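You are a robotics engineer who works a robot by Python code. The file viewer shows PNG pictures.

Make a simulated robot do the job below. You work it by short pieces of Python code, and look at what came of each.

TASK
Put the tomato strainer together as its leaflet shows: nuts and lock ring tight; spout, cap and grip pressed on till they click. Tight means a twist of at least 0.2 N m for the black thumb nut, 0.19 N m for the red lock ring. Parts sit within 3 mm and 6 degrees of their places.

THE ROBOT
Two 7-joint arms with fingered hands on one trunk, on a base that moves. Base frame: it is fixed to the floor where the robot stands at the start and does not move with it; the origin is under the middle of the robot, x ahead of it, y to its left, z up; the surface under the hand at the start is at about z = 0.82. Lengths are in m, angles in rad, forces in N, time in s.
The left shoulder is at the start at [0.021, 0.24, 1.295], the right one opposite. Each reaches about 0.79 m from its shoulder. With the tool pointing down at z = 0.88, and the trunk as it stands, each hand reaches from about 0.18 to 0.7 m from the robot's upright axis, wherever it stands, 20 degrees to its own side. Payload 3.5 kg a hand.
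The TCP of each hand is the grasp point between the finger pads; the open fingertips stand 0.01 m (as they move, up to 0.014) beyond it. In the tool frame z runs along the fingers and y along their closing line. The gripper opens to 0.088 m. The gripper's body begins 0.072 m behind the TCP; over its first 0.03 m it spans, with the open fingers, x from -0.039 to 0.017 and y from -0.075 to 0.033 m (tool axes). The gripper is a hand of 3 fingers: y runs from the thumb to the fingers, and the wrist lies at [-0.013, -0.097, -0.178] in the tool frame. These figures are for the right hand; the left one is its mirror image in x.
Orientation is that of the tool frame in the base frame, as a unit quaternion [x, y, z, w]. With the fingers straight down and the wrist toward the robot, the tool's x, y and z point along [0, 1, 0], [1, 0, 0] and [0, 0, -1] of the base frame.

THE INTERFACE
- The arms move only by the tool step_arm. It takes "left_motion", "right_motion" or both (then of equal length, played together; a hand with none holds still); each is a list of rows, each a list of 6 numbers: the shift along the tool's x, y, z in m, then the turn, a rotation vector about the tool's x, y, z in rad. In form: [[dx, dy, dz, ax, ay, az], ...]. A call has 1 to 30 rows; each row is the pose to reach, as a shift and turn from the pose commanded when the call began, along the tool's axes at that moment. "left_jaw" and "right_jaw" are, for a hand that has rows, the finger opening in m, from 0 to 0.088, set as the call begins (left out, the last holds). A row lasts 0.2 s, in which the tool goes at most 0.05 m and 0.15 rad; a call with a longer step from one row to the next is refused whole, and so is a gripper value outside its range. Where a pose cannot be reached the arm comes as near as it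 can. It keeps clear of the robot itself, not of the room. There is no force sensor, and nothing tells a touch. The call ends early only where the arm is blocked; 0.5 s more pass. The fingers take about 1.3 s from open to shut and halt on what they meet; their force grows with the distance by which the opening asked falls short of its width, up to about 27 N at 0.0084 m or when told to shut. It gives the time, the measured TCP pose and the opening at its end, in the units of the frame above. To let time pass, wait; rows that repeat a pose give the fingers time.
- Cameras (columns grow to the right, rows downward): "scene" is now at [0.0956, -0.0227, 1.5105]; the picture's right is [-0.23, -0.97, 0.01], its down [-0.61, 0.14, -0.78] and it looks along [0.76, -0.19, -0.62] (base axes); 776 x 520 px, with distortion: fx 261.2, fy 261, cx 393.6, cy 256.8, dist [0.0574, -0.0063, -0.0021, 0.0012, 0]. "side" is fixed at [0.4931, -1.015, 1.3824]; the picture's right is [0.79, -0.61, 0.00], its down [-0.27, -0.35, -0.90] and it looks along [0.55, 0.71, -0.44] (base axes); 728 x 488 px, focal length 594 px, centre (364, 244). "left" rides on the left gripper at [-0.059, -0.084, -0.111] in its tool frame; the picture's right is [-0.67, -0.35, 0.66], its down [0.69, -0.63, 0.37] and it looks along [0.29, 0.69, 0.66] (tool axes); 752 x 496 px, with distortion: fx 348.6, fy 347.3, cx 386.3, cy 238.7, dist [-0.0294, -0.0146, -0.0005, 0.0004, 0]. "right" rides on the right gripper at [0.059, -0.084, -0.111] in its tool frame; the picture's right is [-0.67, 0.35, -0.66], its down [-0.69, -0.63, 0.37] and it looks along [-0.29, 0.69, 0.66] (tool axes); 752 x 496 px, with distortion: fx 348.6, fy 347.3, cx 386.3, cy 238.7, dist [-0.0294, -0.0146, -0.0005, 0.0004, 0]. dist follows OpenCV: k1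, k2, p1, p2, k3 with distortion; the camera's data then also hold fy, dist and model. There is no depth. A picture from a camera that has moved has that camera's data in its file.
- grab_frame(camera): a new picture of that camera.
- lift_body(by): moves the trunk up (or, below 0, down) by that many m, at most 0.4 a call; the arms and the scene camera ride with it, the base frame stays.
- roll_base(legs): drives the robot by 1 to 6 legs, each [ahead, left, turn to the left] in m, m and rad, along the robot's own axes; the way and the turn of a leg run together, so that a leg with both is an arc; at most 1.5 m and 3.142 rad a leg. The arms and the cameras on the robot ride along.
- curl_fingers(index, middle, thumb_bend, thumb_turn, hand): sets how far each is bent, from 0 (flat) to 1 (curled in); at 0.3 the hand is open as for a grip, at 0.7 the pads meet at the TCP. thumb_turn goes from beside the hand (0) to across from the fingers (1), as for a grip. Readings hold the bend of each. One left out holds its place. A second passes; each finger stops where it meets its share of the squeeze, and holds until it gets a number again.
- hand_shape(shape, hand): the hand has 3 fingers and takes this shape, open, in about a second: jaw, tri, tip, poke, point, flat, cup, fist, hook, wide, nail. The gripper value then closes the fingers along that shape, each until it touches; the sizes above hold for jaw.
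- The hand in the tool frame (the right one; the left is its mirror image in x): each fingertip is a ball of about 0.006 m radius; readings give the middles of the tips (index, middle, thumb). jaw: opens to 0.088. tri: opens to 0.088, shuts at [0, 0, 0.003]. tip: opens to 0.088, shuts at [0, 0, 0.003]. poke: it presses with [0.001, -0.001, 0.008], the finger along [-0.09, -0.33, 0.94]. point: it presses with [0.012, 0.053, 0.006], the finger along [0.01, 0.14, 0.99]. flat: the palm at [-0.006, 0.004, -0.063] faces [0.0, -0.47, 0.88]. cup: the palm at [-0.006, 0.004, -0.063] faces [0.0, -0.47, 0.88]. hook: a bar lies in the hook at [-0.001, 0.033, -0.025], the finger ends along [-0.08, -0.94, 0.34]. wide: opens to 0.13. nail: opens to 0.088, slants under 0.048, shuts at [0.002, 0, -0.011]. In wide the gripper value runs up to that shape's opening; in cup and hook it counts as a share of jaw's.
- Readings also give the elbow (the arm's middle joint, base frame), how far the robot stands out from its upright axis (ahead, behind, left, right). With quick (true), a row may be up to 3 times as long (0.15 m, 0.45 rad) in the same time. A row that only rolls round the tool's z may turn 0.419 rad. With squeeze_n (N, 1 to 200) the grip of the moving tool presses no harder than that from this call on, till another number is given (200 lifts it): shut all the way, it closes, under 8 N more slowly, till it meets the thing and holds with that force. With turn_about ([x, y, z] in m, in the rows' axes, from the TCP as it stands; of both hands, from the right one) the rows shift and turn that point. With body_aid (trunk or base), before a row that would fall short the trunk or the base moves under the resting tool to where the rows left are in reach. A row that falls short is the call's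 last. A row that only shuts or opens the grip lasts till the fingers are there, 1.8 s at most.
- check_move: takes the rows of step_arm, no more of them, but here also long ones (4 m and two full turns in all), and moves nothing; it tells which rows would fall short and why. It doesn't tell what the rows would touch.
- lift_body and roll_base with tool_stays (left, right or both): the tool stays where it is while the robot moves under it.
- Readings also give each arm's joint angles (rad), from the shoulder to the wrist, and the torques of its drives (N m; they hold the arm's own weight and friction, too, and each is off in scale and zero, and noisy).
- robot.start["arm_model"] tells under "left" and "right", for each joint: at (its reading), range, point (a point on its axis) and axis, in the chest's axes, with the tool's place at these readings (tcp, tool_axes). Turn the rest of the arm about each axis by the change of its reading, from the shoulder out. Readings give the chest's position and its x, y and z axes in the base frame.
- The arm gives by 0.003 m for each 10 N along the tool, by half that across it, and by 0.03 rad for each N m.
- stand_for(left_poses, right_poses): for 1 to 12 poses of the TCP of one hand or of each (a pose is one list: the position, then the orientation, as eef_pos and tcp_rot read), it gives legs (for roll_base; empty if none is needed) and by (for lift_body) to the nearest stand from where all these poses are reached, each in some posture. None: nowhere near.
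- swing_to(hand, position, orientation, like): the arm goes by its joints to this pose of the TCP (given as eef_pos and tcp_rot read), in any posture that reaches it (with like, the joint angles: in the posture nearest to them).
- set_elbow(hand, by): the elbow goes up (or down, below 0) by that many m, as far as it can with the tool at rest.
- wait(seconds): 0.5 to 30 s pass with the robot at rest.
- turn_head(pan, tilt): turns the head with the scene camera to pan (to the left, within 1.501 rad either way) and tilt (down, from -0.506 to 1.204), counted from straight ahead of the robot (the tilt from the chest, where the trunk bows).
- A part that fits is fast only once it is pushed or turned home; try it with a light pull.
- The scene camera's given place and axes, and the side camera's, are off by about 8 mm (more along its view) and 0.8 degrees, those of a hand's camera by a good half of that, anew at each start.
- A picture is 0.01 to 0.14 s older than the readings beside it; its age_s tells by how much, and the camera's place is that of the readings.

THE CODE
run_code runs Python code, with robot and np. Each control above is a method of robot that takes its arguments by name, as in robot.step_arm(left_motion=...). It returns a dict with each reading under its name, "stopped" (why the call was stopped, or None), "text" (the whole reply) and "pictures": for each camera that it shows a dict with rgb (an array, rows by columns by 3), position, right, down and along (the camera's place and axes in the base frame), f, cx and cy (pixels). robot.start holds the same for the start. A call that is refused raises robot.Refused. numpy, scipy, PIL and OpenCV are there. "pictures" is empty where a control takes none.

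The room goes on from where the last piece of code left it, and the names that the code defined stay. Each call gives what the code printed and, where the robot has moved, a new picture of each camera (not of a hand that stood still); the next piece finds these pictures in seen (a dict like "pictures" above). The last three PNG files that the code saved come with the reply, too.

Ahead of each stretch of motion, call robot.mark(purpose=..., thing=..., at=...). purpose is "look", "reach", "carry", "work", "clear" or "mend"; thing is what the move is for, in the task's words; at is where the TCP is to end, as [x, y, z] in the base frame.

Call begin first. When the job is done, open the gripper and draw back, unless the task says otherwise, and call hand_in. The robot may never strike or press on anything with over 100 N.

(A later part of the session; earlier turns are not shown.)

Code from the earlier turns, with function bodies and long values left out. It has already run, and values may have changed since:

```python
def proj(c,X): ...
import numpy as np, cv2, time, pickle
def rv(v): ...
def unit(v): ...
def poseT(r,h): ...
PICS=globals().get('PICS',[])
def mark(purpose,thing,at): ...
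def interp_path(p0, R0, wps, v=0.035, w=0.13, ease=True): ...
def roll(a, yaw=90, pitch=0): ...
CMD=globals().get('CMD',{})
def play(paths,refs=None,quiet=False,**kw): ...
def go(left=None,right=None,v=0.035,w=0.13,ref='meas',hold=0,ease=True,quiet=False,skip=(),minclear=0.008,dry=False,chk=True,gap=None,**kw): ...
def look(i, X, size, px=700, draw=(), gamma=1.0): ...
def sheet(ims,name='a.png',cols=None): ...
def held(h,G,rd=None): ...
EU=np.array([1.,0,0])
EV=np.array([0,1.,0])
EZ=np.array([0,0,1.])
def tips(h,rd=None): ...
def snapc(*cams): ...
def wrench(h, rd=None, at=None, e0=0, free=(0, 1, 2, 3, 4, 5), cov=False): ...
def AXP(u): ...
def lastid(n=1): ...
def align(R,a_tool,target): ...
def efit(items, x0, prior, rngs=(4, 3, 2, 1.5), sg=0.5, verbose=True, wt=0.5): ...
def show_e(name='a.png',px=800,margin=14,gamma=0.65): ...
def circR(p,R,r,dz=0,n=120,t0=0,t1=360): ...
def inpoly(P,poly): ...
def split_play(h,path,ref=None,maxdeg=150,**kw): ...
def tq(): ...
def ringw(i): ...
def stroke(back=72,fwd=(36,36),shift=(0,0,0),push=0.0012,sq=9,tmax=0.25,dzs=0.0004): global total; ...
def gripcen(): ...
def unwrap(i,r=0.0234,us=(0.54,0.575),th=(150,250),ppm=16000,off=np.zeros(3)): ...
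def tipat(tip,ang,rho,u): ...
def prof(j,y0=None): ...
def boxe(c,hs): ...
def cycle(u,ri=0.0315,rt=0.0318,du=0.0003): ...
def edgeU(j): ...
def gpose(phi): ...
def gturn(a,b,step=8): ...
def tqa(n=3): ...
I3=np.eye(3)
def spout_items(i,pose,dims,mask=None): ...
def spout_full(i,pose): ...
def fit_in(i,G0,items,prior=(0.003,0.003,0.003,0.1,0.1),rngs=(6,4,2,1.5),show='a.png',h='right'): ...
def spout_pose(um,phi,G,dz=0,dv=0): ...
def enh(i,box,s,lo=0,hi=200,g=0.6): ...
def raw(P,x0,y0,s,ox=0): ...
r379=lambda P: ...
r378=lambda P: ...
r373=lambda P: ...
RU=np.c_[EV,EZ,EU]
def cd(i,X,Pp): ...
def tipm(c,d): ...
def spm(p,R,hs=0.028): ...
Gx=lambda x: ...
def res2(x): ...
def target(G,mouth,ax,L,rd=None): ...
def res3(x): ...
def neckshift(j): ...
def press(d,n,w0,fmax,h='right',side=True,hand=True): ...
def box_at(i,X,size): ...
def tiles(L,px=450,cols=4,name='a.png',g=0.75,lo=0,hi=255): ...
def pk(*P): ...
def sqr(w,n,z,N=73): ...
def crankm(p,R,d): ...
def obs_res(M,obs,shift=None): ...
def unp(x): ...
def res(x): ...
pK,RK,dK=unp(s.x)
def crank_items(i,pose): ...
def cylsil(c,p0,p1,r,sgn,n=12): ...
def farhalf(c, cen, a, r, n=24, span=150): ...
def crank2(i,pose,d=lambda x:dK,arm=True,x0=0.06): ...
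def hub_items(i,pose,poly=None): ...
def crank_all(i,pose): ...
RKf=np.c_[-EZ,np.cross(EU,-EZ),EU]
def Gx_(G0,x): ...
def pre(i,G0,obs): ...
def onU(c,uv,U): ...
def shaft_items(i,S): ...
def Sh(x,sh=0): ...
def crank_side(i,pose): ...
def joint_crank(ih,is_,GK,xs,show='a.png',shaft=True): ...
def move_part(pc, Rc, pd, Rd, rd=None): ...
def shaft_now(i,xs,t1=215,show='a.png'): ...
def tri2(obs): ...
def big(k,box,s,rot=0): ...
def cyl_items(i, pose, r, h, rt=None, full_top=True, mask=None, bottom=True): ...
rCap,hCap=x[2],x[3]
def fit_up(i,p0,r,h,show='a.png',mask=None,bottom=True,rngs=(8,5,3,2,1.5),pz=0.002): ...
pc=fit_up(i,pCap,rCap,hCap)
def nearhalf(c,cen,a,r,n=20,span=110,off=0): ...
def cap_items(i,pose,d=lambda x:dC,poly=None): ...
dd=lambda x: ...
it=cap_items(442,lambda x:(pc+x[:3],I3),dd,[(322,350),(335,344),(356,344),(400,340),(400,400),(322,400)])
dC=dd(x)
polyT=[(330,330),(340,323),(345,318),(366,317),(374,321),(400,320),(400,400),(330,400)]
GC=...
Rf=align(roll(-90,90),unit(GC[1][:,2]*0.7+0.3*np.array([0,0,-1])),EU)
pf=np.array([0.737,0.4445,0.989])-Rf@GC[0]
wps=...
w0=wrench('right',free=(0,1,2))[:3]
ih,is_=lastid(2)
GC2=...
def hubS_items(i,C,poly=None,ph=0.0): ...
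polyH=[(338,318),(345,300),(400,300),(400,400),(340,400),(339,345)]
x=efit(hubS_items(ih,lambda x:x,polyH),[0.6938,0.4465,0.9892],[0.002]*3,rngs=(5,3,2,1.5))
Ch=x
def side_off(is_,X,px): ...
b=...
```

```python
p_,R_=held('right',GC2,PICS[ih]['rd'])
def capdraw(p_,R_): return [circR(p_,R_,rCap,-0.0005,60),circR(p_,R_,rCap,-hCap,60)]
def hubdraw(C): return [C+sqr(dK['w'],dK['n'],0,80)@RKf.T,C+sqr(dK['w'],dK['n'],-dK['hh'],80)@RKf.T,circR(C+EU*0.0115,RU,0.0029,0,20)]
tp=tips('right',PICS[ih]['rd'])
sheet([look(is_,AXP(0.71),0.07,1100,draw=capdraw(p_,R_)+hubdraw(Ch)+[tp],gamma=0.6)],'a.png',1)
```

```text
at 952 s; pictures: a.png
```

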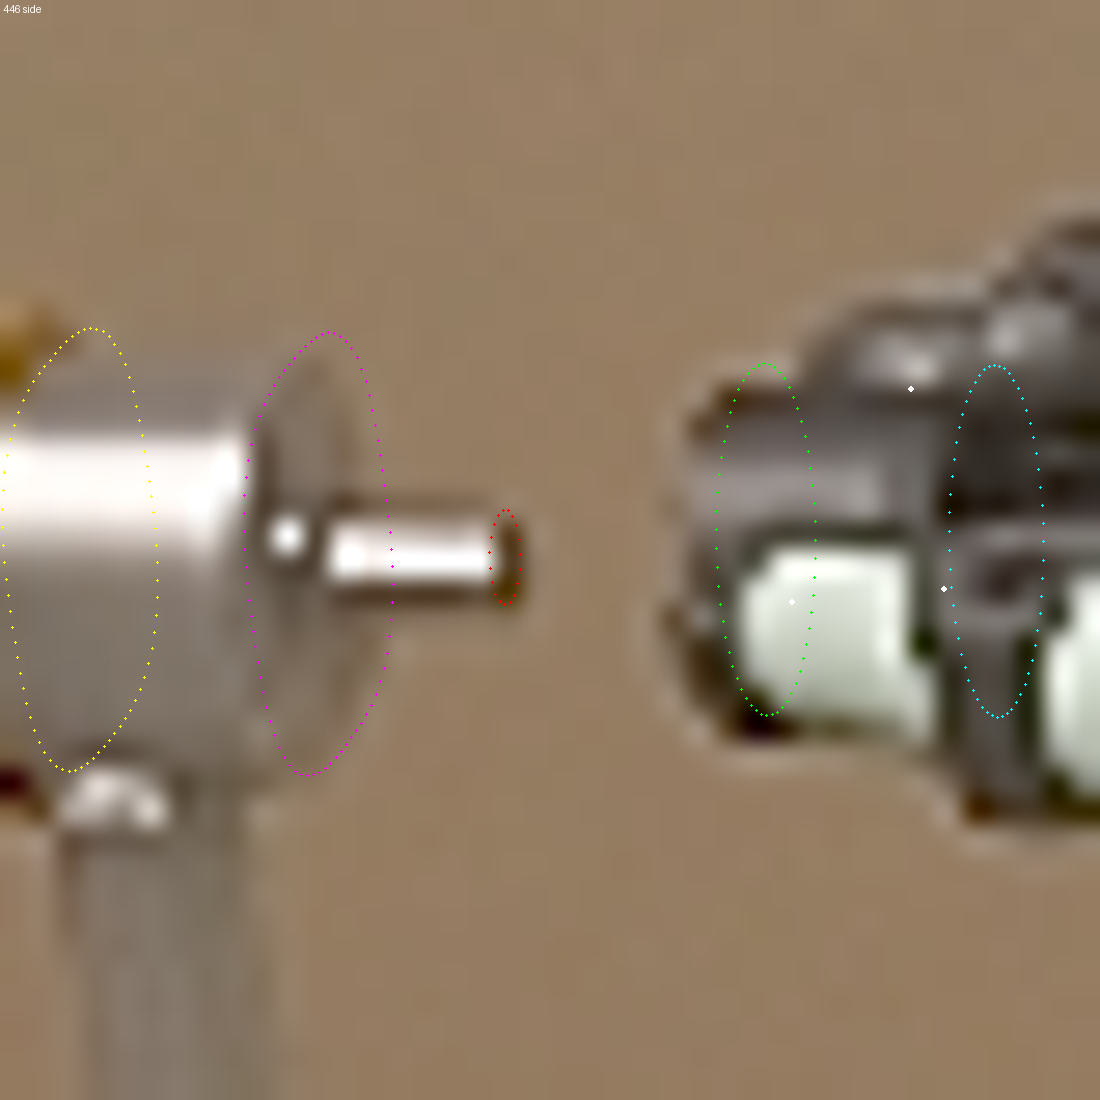

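```python
GC=(GC2[0],GC2[1]); 
p,R=CMD['right']; p_,R_=held('right',GC,PICS[ih]['rd']); b=p_-R_[:,2]*hCap
dR=rv(EZ*-0.017)
t=poseT(PICS[ih]['rd'],'right')[0]
p1=p+(b+dR@(t-b)-t)+np.array([-0.012,-0.0005,-0.0004]); R1=dR@R
play({'right':interp_path(p,R,[(p1,R1)],0.005,0.1)})
w0=wrench('right',free=(0,1,2))[:3]; print(w0)
snapc('right','side'); ih,is_=lastid(2)
GC2=fit_in(ih,GC,lambda i,pose:cap_items(i,pose,poly=polyT),prior=(0.001,0.001,0.002,0.05,0.05),rngs=(2,1.5,1.5),show='b.png')
polyH=[(336,310),(345,295),(400,295),(400,400),(340,400),(338,345)]
x=efit(hubS_items(ih,lambda x:x,polyH),Ch,[0.002]*3,rngs=(5,3,2,1.5)); show_e('c.png',800,20); Ch=x
for G in(GC,GC2):
    p_,R_=held('right',G,PICS[ih]['rd']); b=p_-R_[:,2]*hCap; print('bottom-hub',(b-Ch)*1e3,'top-hub',(p_-Ch)*1e3)
sheet([look(is_,AXP(0.70),0.07,1100,draw=capdraw(p_,R_)+hubdraw(Ch),gamma=0.6)],'a.png',1)
```

```text
right t 954.2 [0.7183 0.4484 0.9911] dp [-1.8  4.4  1.7] dr [ 1. -6. -5.] gap 0.0131 elb [1.096 0.183 1.1  ] q [0.12 0.23 0.6  1.01 0.17 0.4  1.34] chz 1.382
[-0.0905  0.5685  0.0556]
pics [('right', 447), ('side', 448)]
efit [-0.0002  0.0002  0.0004 -0.0038  0.0115] sd [ 0.41  0.64  0.82 18.43 22.58] n 59 med 0.21
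in hand [-0.0022 -0.0002 -0.0051] [ 0.     0.061 -0.998] world [0.7245 0.4476 0.9888] axis [ 1.     0.012 -0.009]
efit [0.6935 0.445  0.9894] sd [1.02 0.53 0.31] n 68 med 0.22
bottom-hub [16.7123  2.182  -0.4038] top-hub [31.3424  2.3728 -0.364 ]
bottom-hub [16.3652  2.4401 -0.462 ] top-hub [30.9949  2.6114 -0.5981]
at 954 s; pictures: scene, right, side, b.png, c.png, a.png
```

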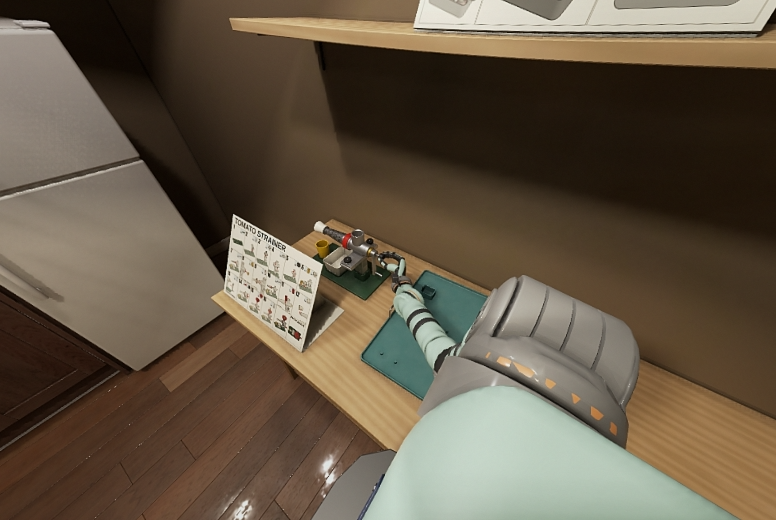

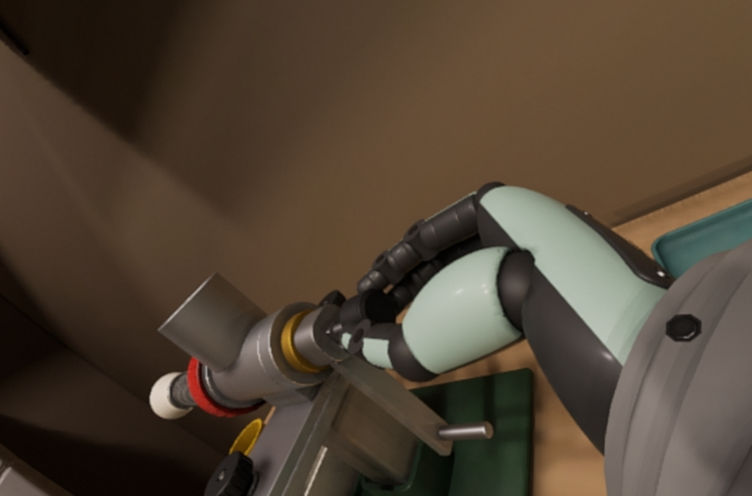

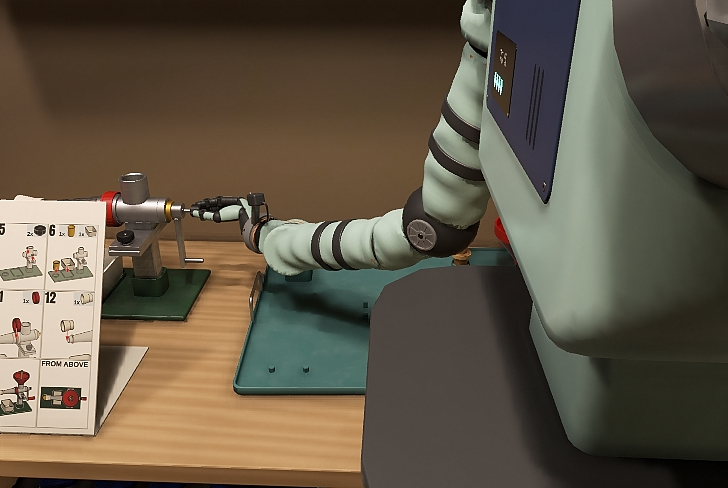

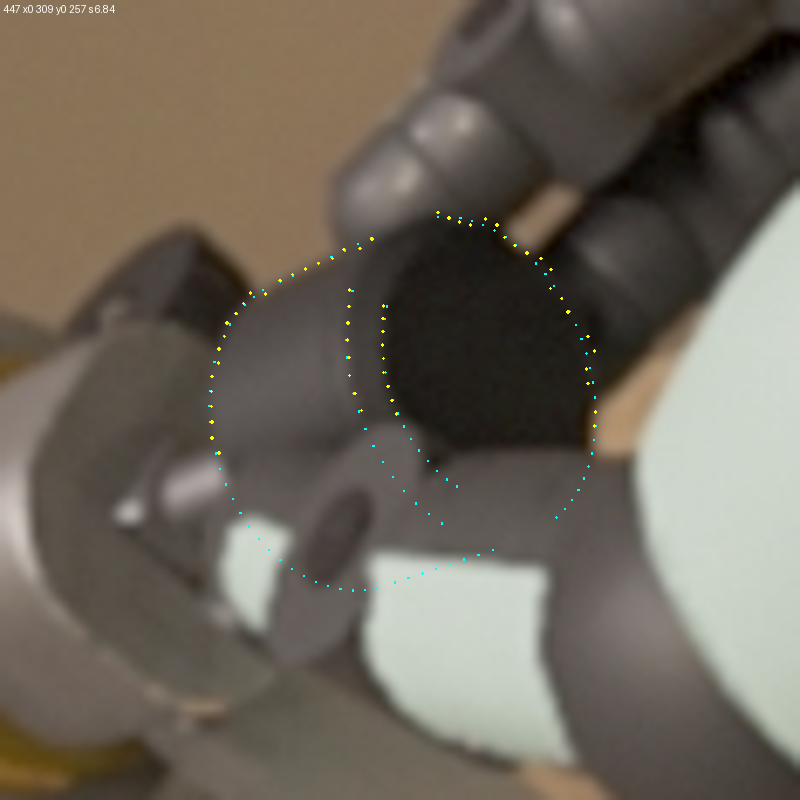

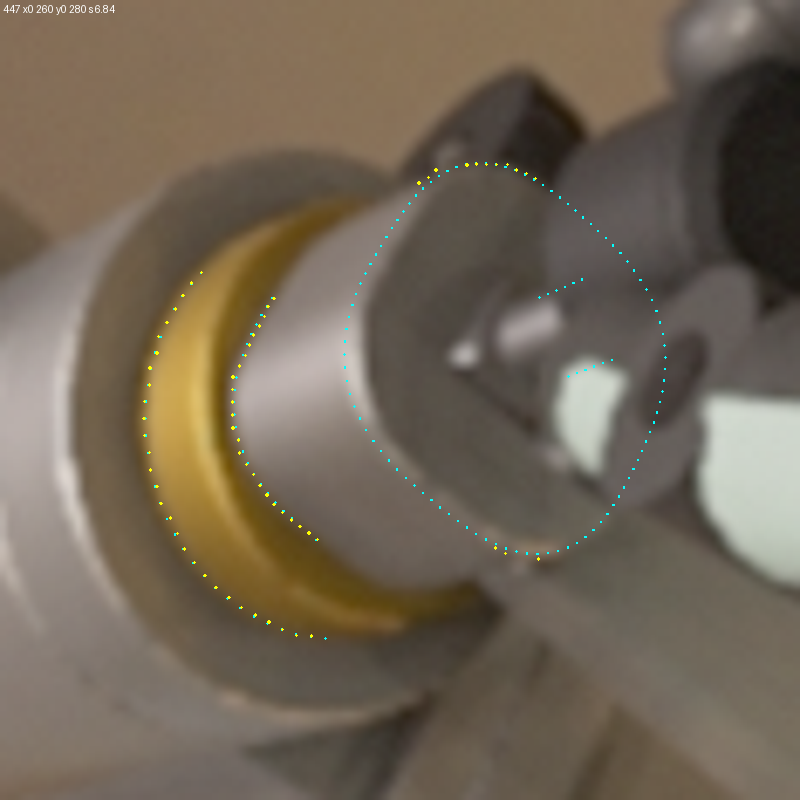

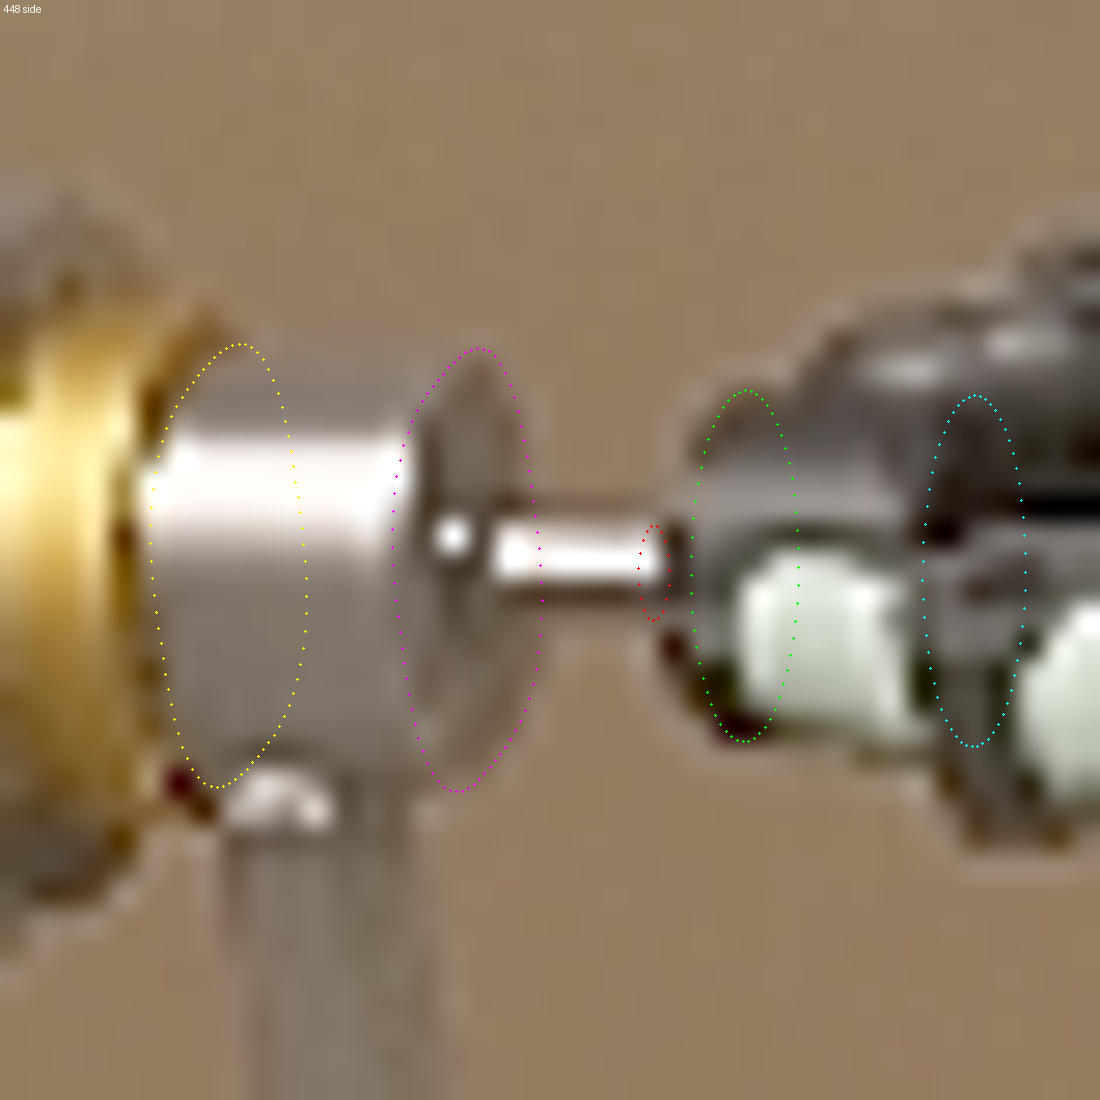

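```python
GC=GC2
p,R=CMD['right']
play({'right':[(p+np.array([-0.001,-0.0022,0.0011]),R),(p+np.array([-0.0028,-0.0022,0.0011]),R)]})
print(wrench('right',free=(0,1,2))[:3]-w0)
snapc('right','side'); ih,is_=lastid(2)
def cap_rel(ih,is_,Ch0,G):
    G2=fit_in(ih,G,lambda i,pose:cap_items(i,pose,poly=polyT),prior=(0.001,0.001,0.002,0.05,0.05),rngs=(2,1.5,1.5),show='b.png')
    C=efit(hubS_items(ih,lambda x:x,polyH),Ch0,[0.002]*3,rngs=(5,3,2,1.5)); show_e('c.png',800,20)
    for g in(G,G2):
        p_,R_=held('right',g,PICS[ih]['rd']); b=p_-R_[:,2]*hCap; print('bottom-hub',(b-C)*1e3,'top-hub',(p_-C)*1e3)
    sheet([look(is_,AXP(0.70),0.07,1100,draw=capdraw(p_,R_)+hubdraw(C),gamma=0.6)],'a.png',1)
    return G2,C
GC2,Ch=cap_rel(ih,is_,Ch,GC)
```

```text
right t 954.9 [0.7167 0.446  0.9909] dp [-0.7  4.2  0.4] dr [ 2. -4. -3.] gap 0.0131 elb [1.096 0.18  1.098] q [0.13 0.22 0.6  1.   0.17 0.4  1.34] chz 1.382
[-0.7997  0.6123 -0.271 ]
pics [('right', 449), ('side', 450)]
efit [-0.0001  0.0003  0.0002  0.0036 -0.0024] sd [ 0.41  0.65  0.83 19.7  22.92] n 59 med 0.25
in hand [-0.0023  0.     -0.0049] [ 0.004  0.059 -0.998] world [0.7212 0.4459 0.9887] axis [ 1.     0.013 -0.006]
efit [0.6926 0.445  0.9892] sd [1.04 0.55 0.32] n 66 med 0.17
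bottom-hub [14.2257  0.3634 -0.261 ] top-hub [28.8548  0.5794 -0.4036]
bottom-hub [14.0128  0.6638 -0.3995] top-hub [28.6428  0.8473 -0.4881]
at 955 s; pictures: scene, right, side, b.png, c.png, a.png
```

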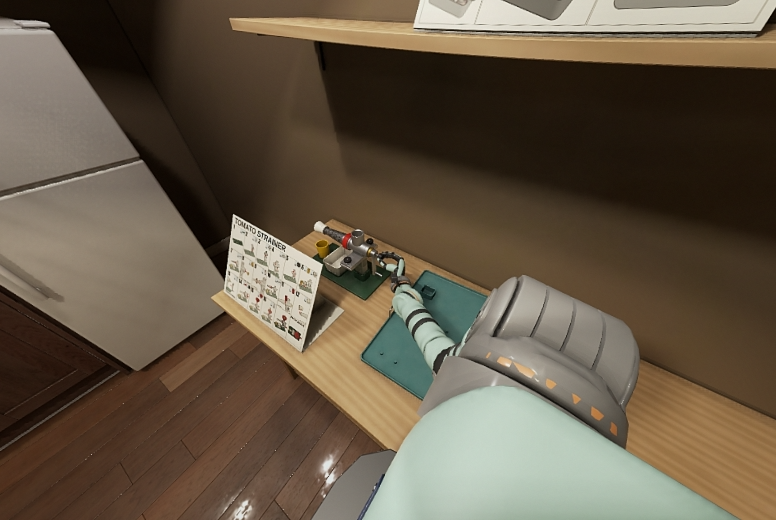

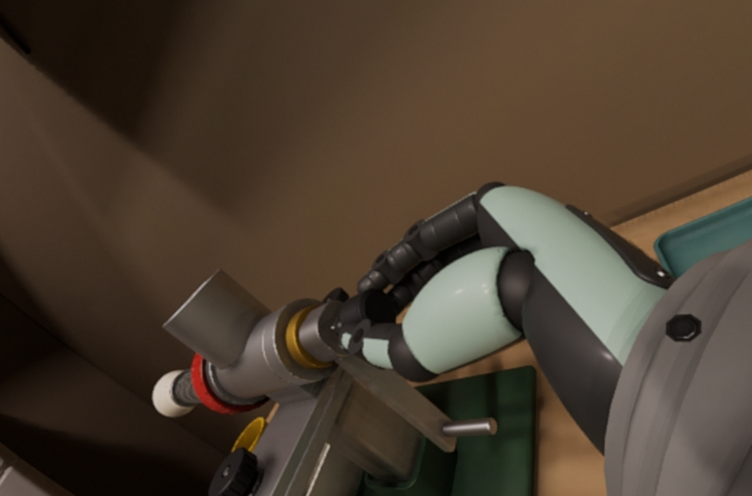

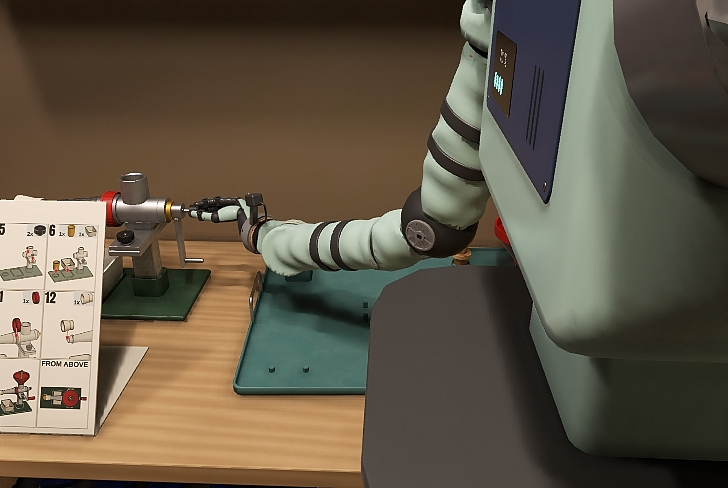

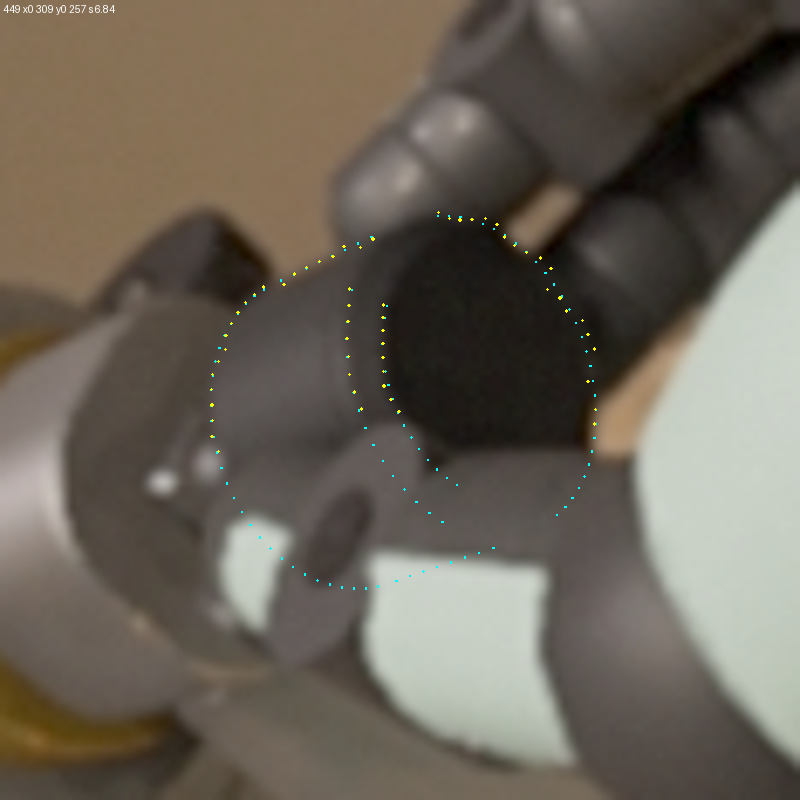

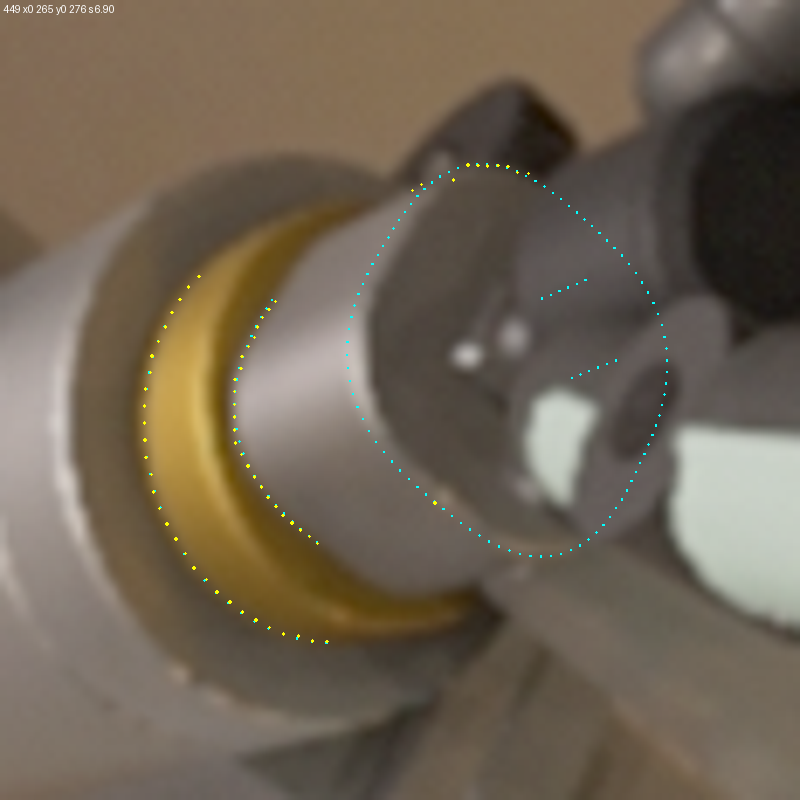

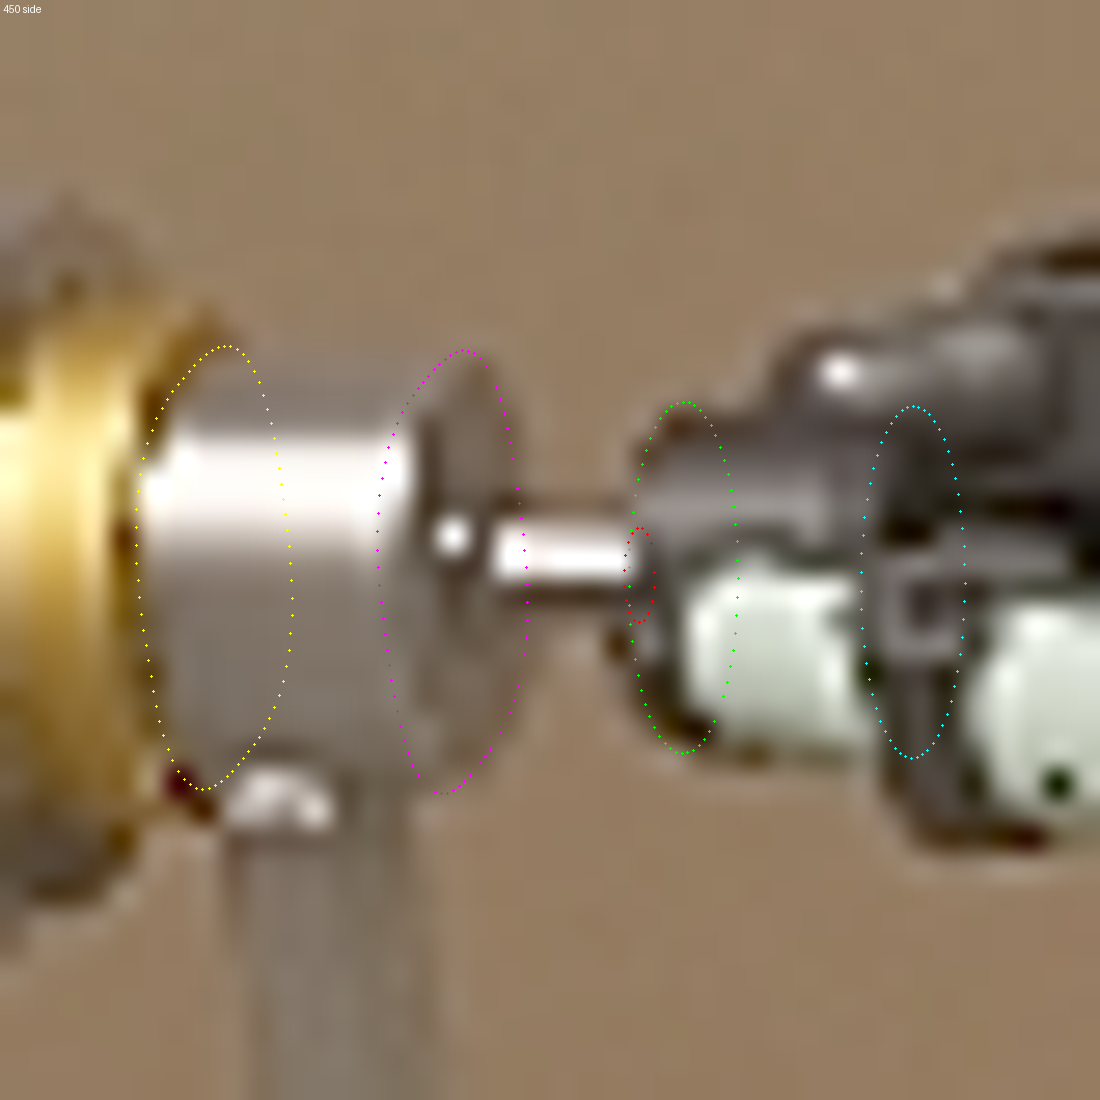

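```python
mark('work','cap',AXP(0.704))
p,R=CMD['right']
play({'right':[(p+np.array([-0.0003,-0.0006,0.0015]),R),(p+np.array([-0.0015,-0.0006,0.0015]),R)]})
w1=wrench('right',free=(0,1,2))[:3]; print(w1-w0)
snapc('right','side'); ih,is_=lastid(2)
GC2,Ch=cap_rel(ih,is_,Ch,GC)
```

```text
right t 955.6 [0.7143 0.4443 0.9931] dp [-1.5  3.1  1.1] dr [ 1. -6. -5.] gap 0.0133 elb [1.099 0.18  1.098] q [0.13 0.22 0.61 1.01 0.17 0.39 1.33] chz 1.382
[-1.1935  0.1875  0.1814]
pics [('right', 451), ('side', 452)]
efit [ 0.0001  0.0002 -0.0001  0.0076 -0.0028] sd [ 0.42  0.66  0.84 19.26 22.15] n 52 med 0.22
in hand [-0.0021 -0.0001 -0.0052] [ 0.006  0.055 -0.998] world [0.7205 0.4455 0.9911] axis [ 1.     0.006 -0.003]
efit [0.6925 0.4463 0.989 ] sd [1.32 0.68 0.45] n 61 med 0.16
bottom-hub [13.3166 -1.0506  2.1519] top-hub [27.9466 -0.8831  2.0268]
bottom-hub [13.3852 -0.8185  2.1339] top-hub [28.0164 -0.7351  2.0918]
at 956 s; pictures: scene, side, b.png, c.png, a.png
```

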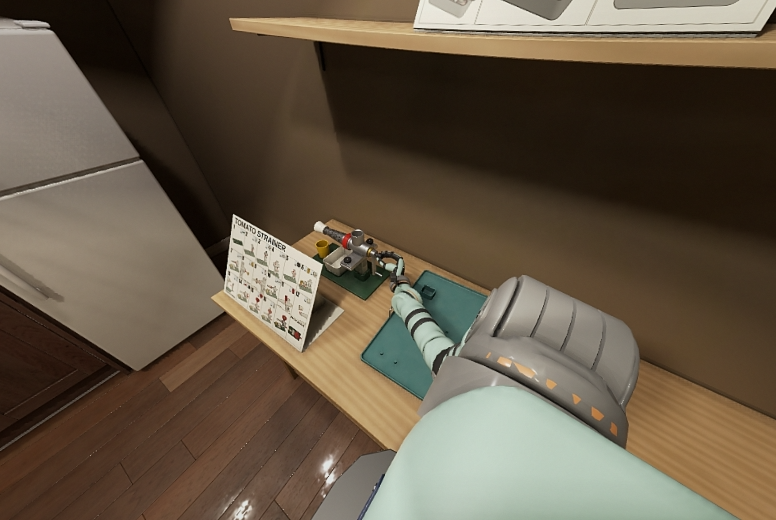

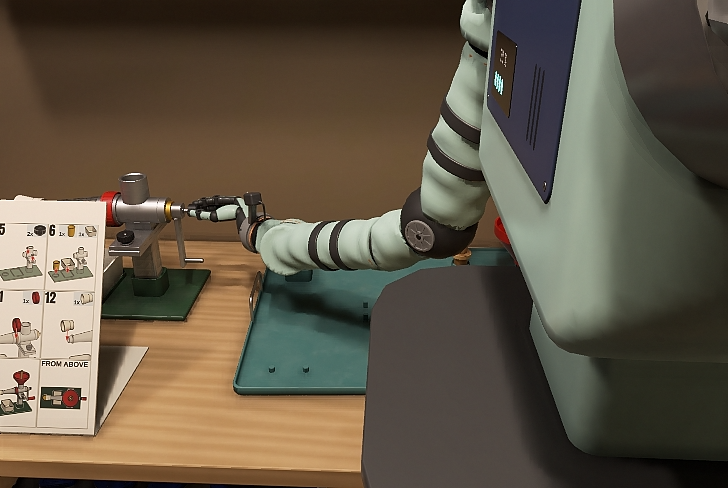

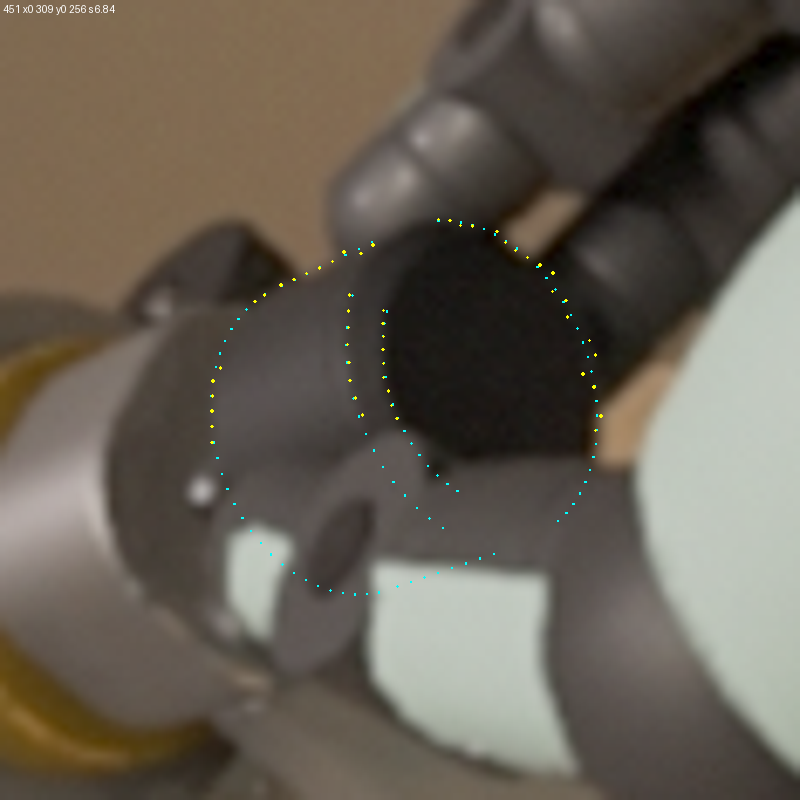

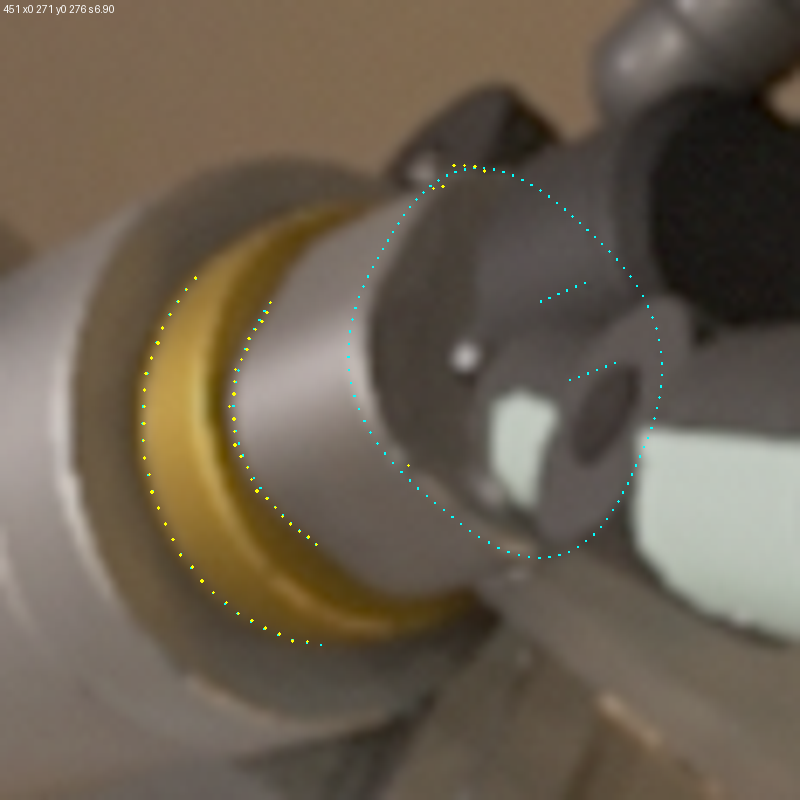

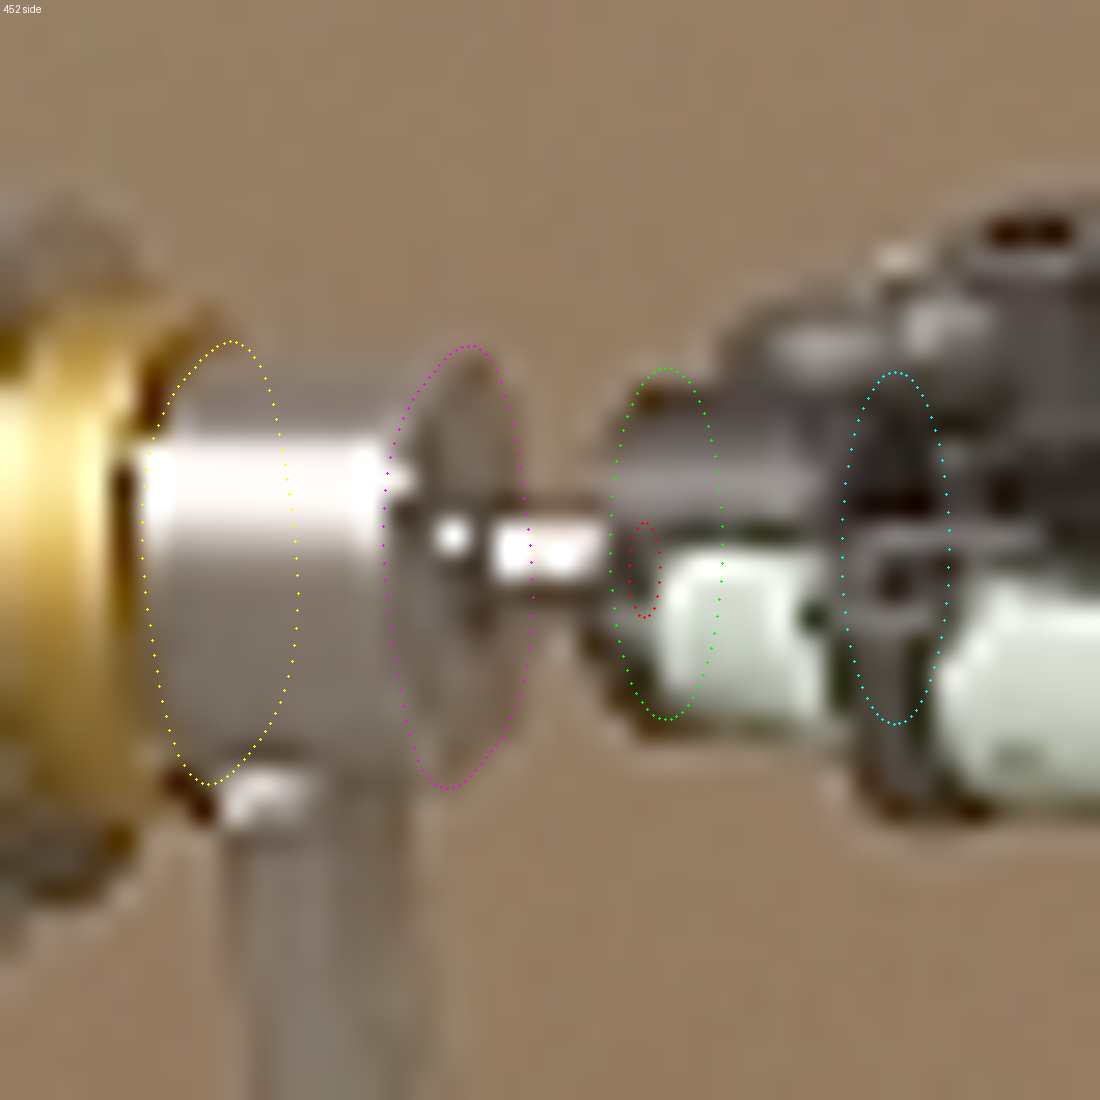

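```python
w0=w0+np.array([-0.9,0.4,0])
press(np.array([-0.002,0,-0.0001]),3,w0,2.5)
is_,ih=lastid(2)
GC2,Ch=cap_rel(ih,is_,Ch,GC)
```

```text
0 moved [-3.6  1.5  0. ] F [-0.5  0.7 -0.2] gap 0.0127  neck [0.8 0.1] side 453 hand 454
1 moved [-2.8 -1.3 -0.3] F [ 0.1 -0.6  0.2] gap 0.0126  neck [0.8 0.1] side 455 hand 456
2 moved [-6.1  0.4  0.1] F [-0.3 -0.1  0.1] gap 0.0128  neck [0.5 0. ] side 457 hand 458
efit [ 0.0001  0.0002 -0.0002  0.0004 -0.0273] sd [ 0.4   0.64  0.81 18.18 23.1 ] n 59 med 0.28
in hand [-0.002  -0.     -0.0054] [ 0.025  0.072 -0.997] world [0.7146 0.446  0.9913] axis [1.    0.021 0.018]
efit [0.6921 0.4473 0.9895] sd [1.4  0.74 0.51] n 56 med 0.19
bottom-hub [ 7.5789 -1.6478  1.8062] top-hub [22.2092 -1.4947  1.7055]
bottom-hub [ 7.8181 -1.6137  1.5871] top-hub [22.4438 -1.3008  1.852 ]
at 957 s; pictures: scene, right, side, b.png, c.png, a.png
```

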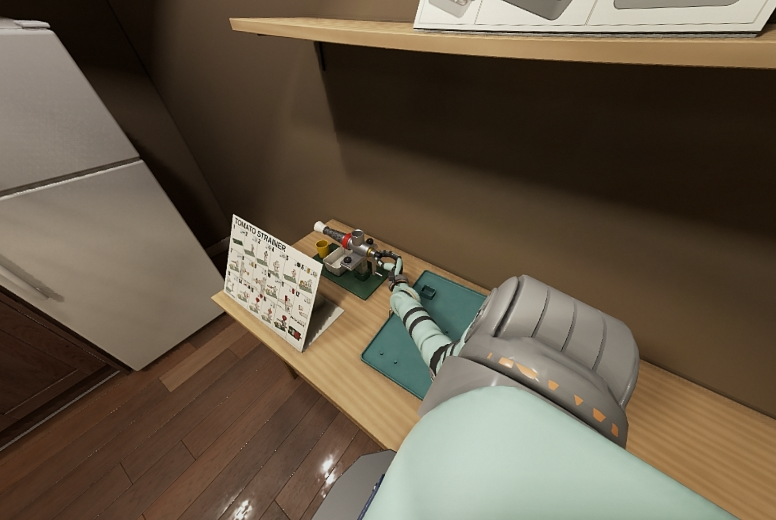

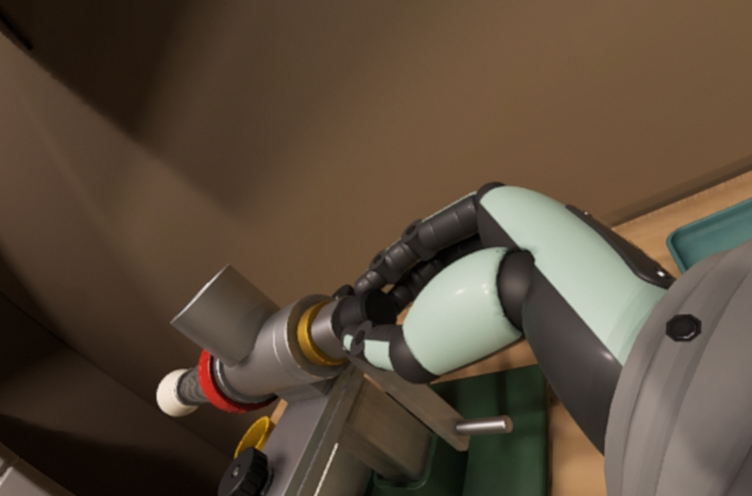

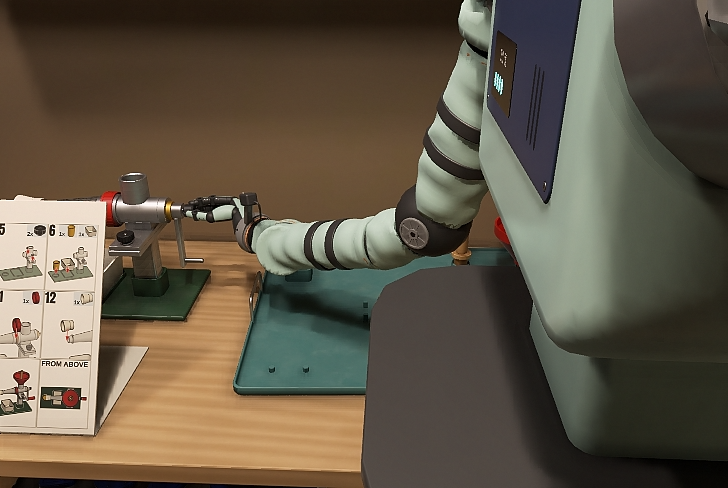

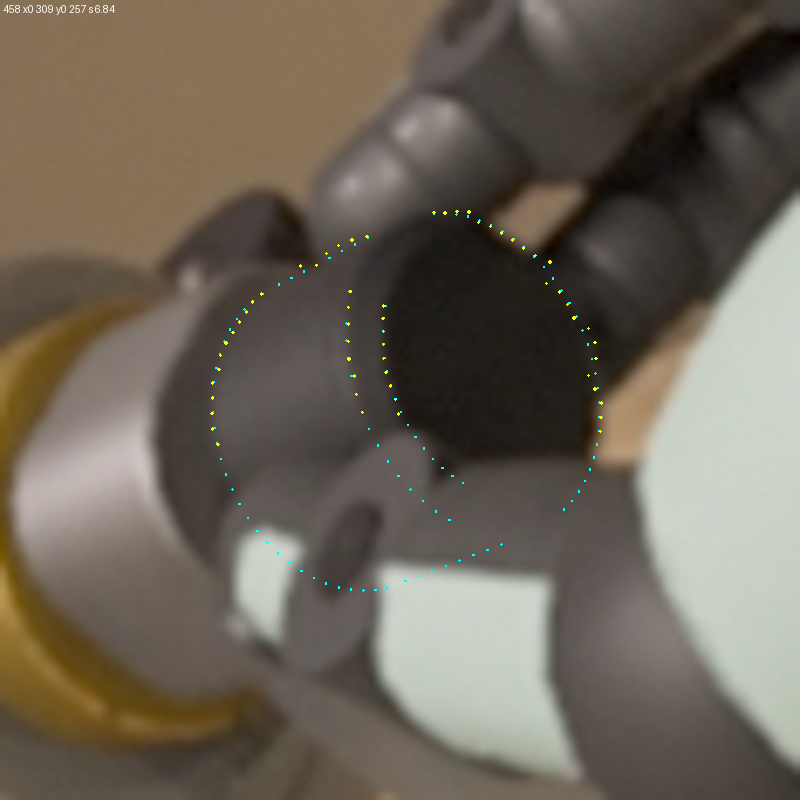

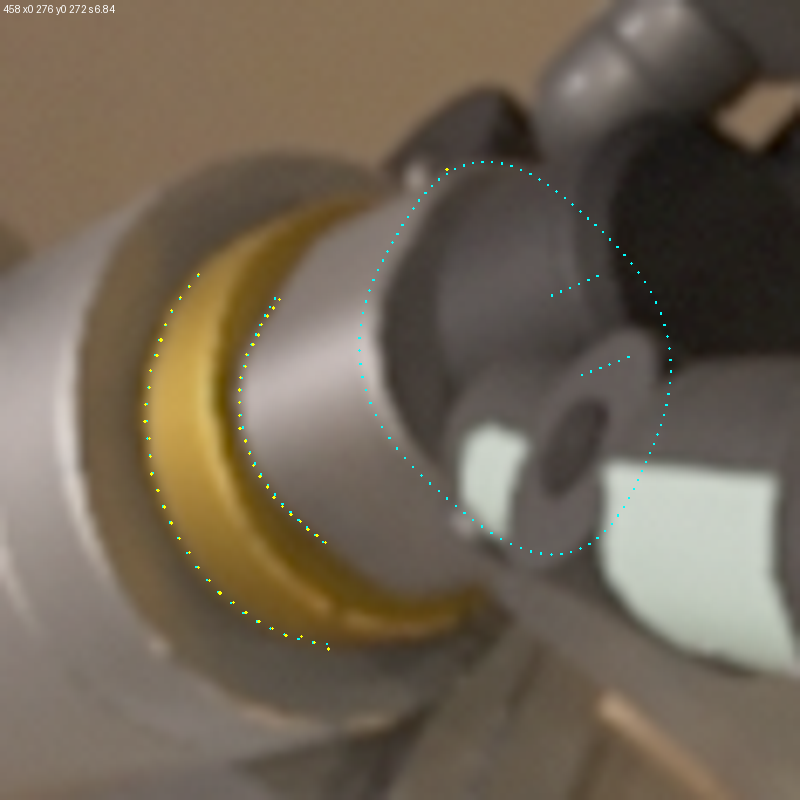

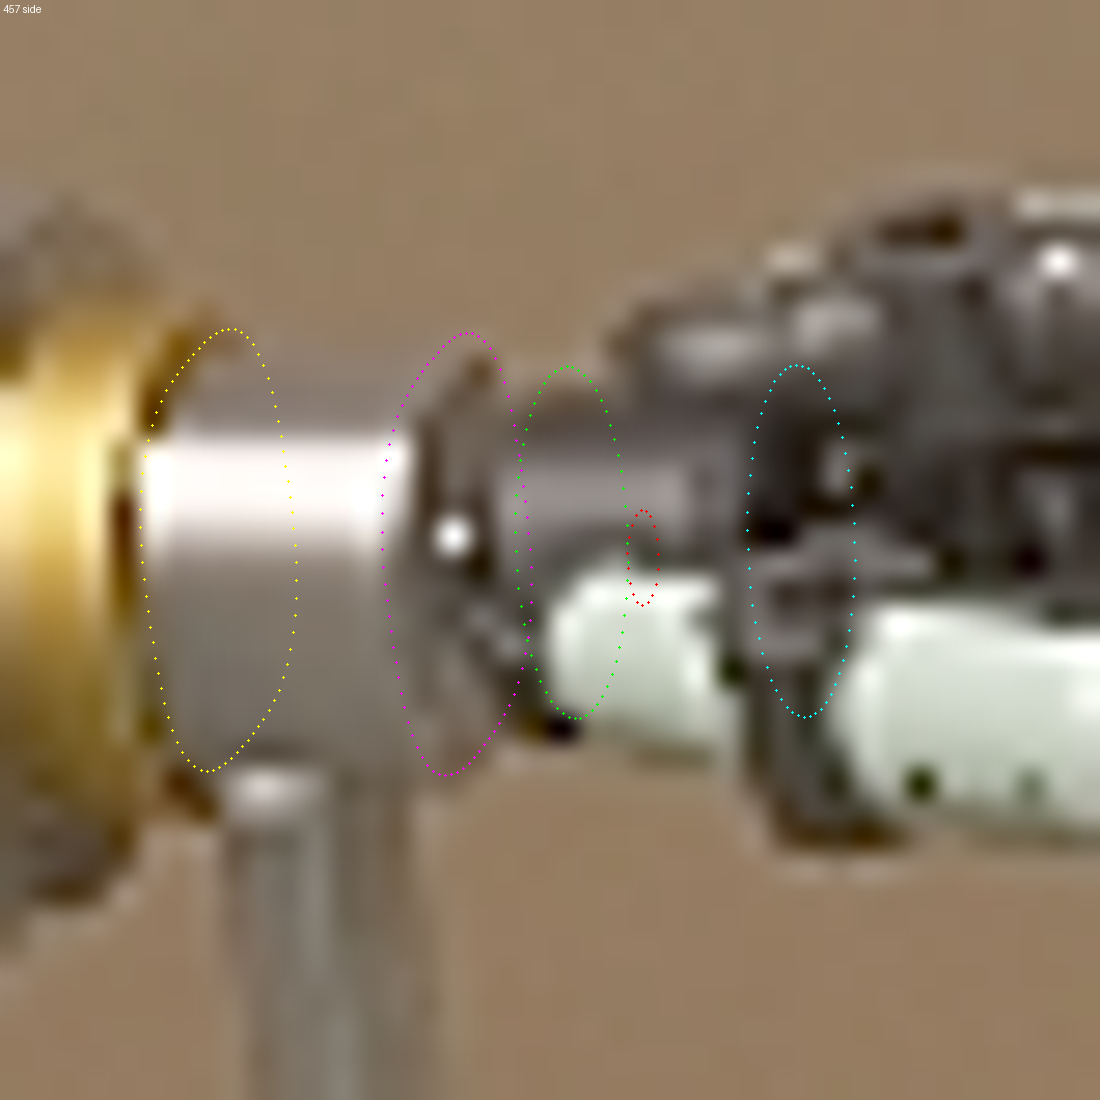

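```python
press(np.array([-0.002,0,0]),8,w0,7.0)
is_,ih=lastid(2)
tiles([(k,AXP(0.695),0.06) for k in range(457,ih+1) if PICS[k]['cam']=='side'],px=400,cols=4)
tiles([(k,AXP(0.695),0.07) for k in range(457,ih+1) if PICS[k]['cam']=='right'],px=400,cols=4,name='b.png',g=0.6)
```

```text
0 moved [-1.9  0.6 -0.8] F [-0.  -0.7  1. ] gap 0.0125  neck [0.7 0.1] side 459 hand 460
1 moved [-4.   0.6 -0.4] F [-0.6 -0.4  0.3] gap 0.0125  neck [-2.2 -0. ] side 461 hand 462
2 moved [-5.6  0.7 -0.7] F [-1.  -0.1 -0.1] gap 0.0125  neck [-1.9 -0. ] side 463 hand 464
3 moved [-7.9  1.8  0.3] F [-2.4  0.3 -0.1] gap 0.0126  neck [-2.5  0. ] side 465 hand 466
4 moved [-7.4  0.  -0.4] F [-4.   0.1 -0.1] gap 0.0131  neck [-2.9 -0. ] side 467 hand 468
5 moved [-8.   0.  -0.4] F [-6.6  0.1 -0.3] gap 0.0132  neck [-3.1 -0. ] side 469 hand 470
6 moved [-8.9  0.2  0.8] F [-9.3  0.  -0.1] gap 0.013  neck [-3.1 -0. ] side 471 hand 472
at 961 s; pictures: scene, right, side, a.png, b.png
```

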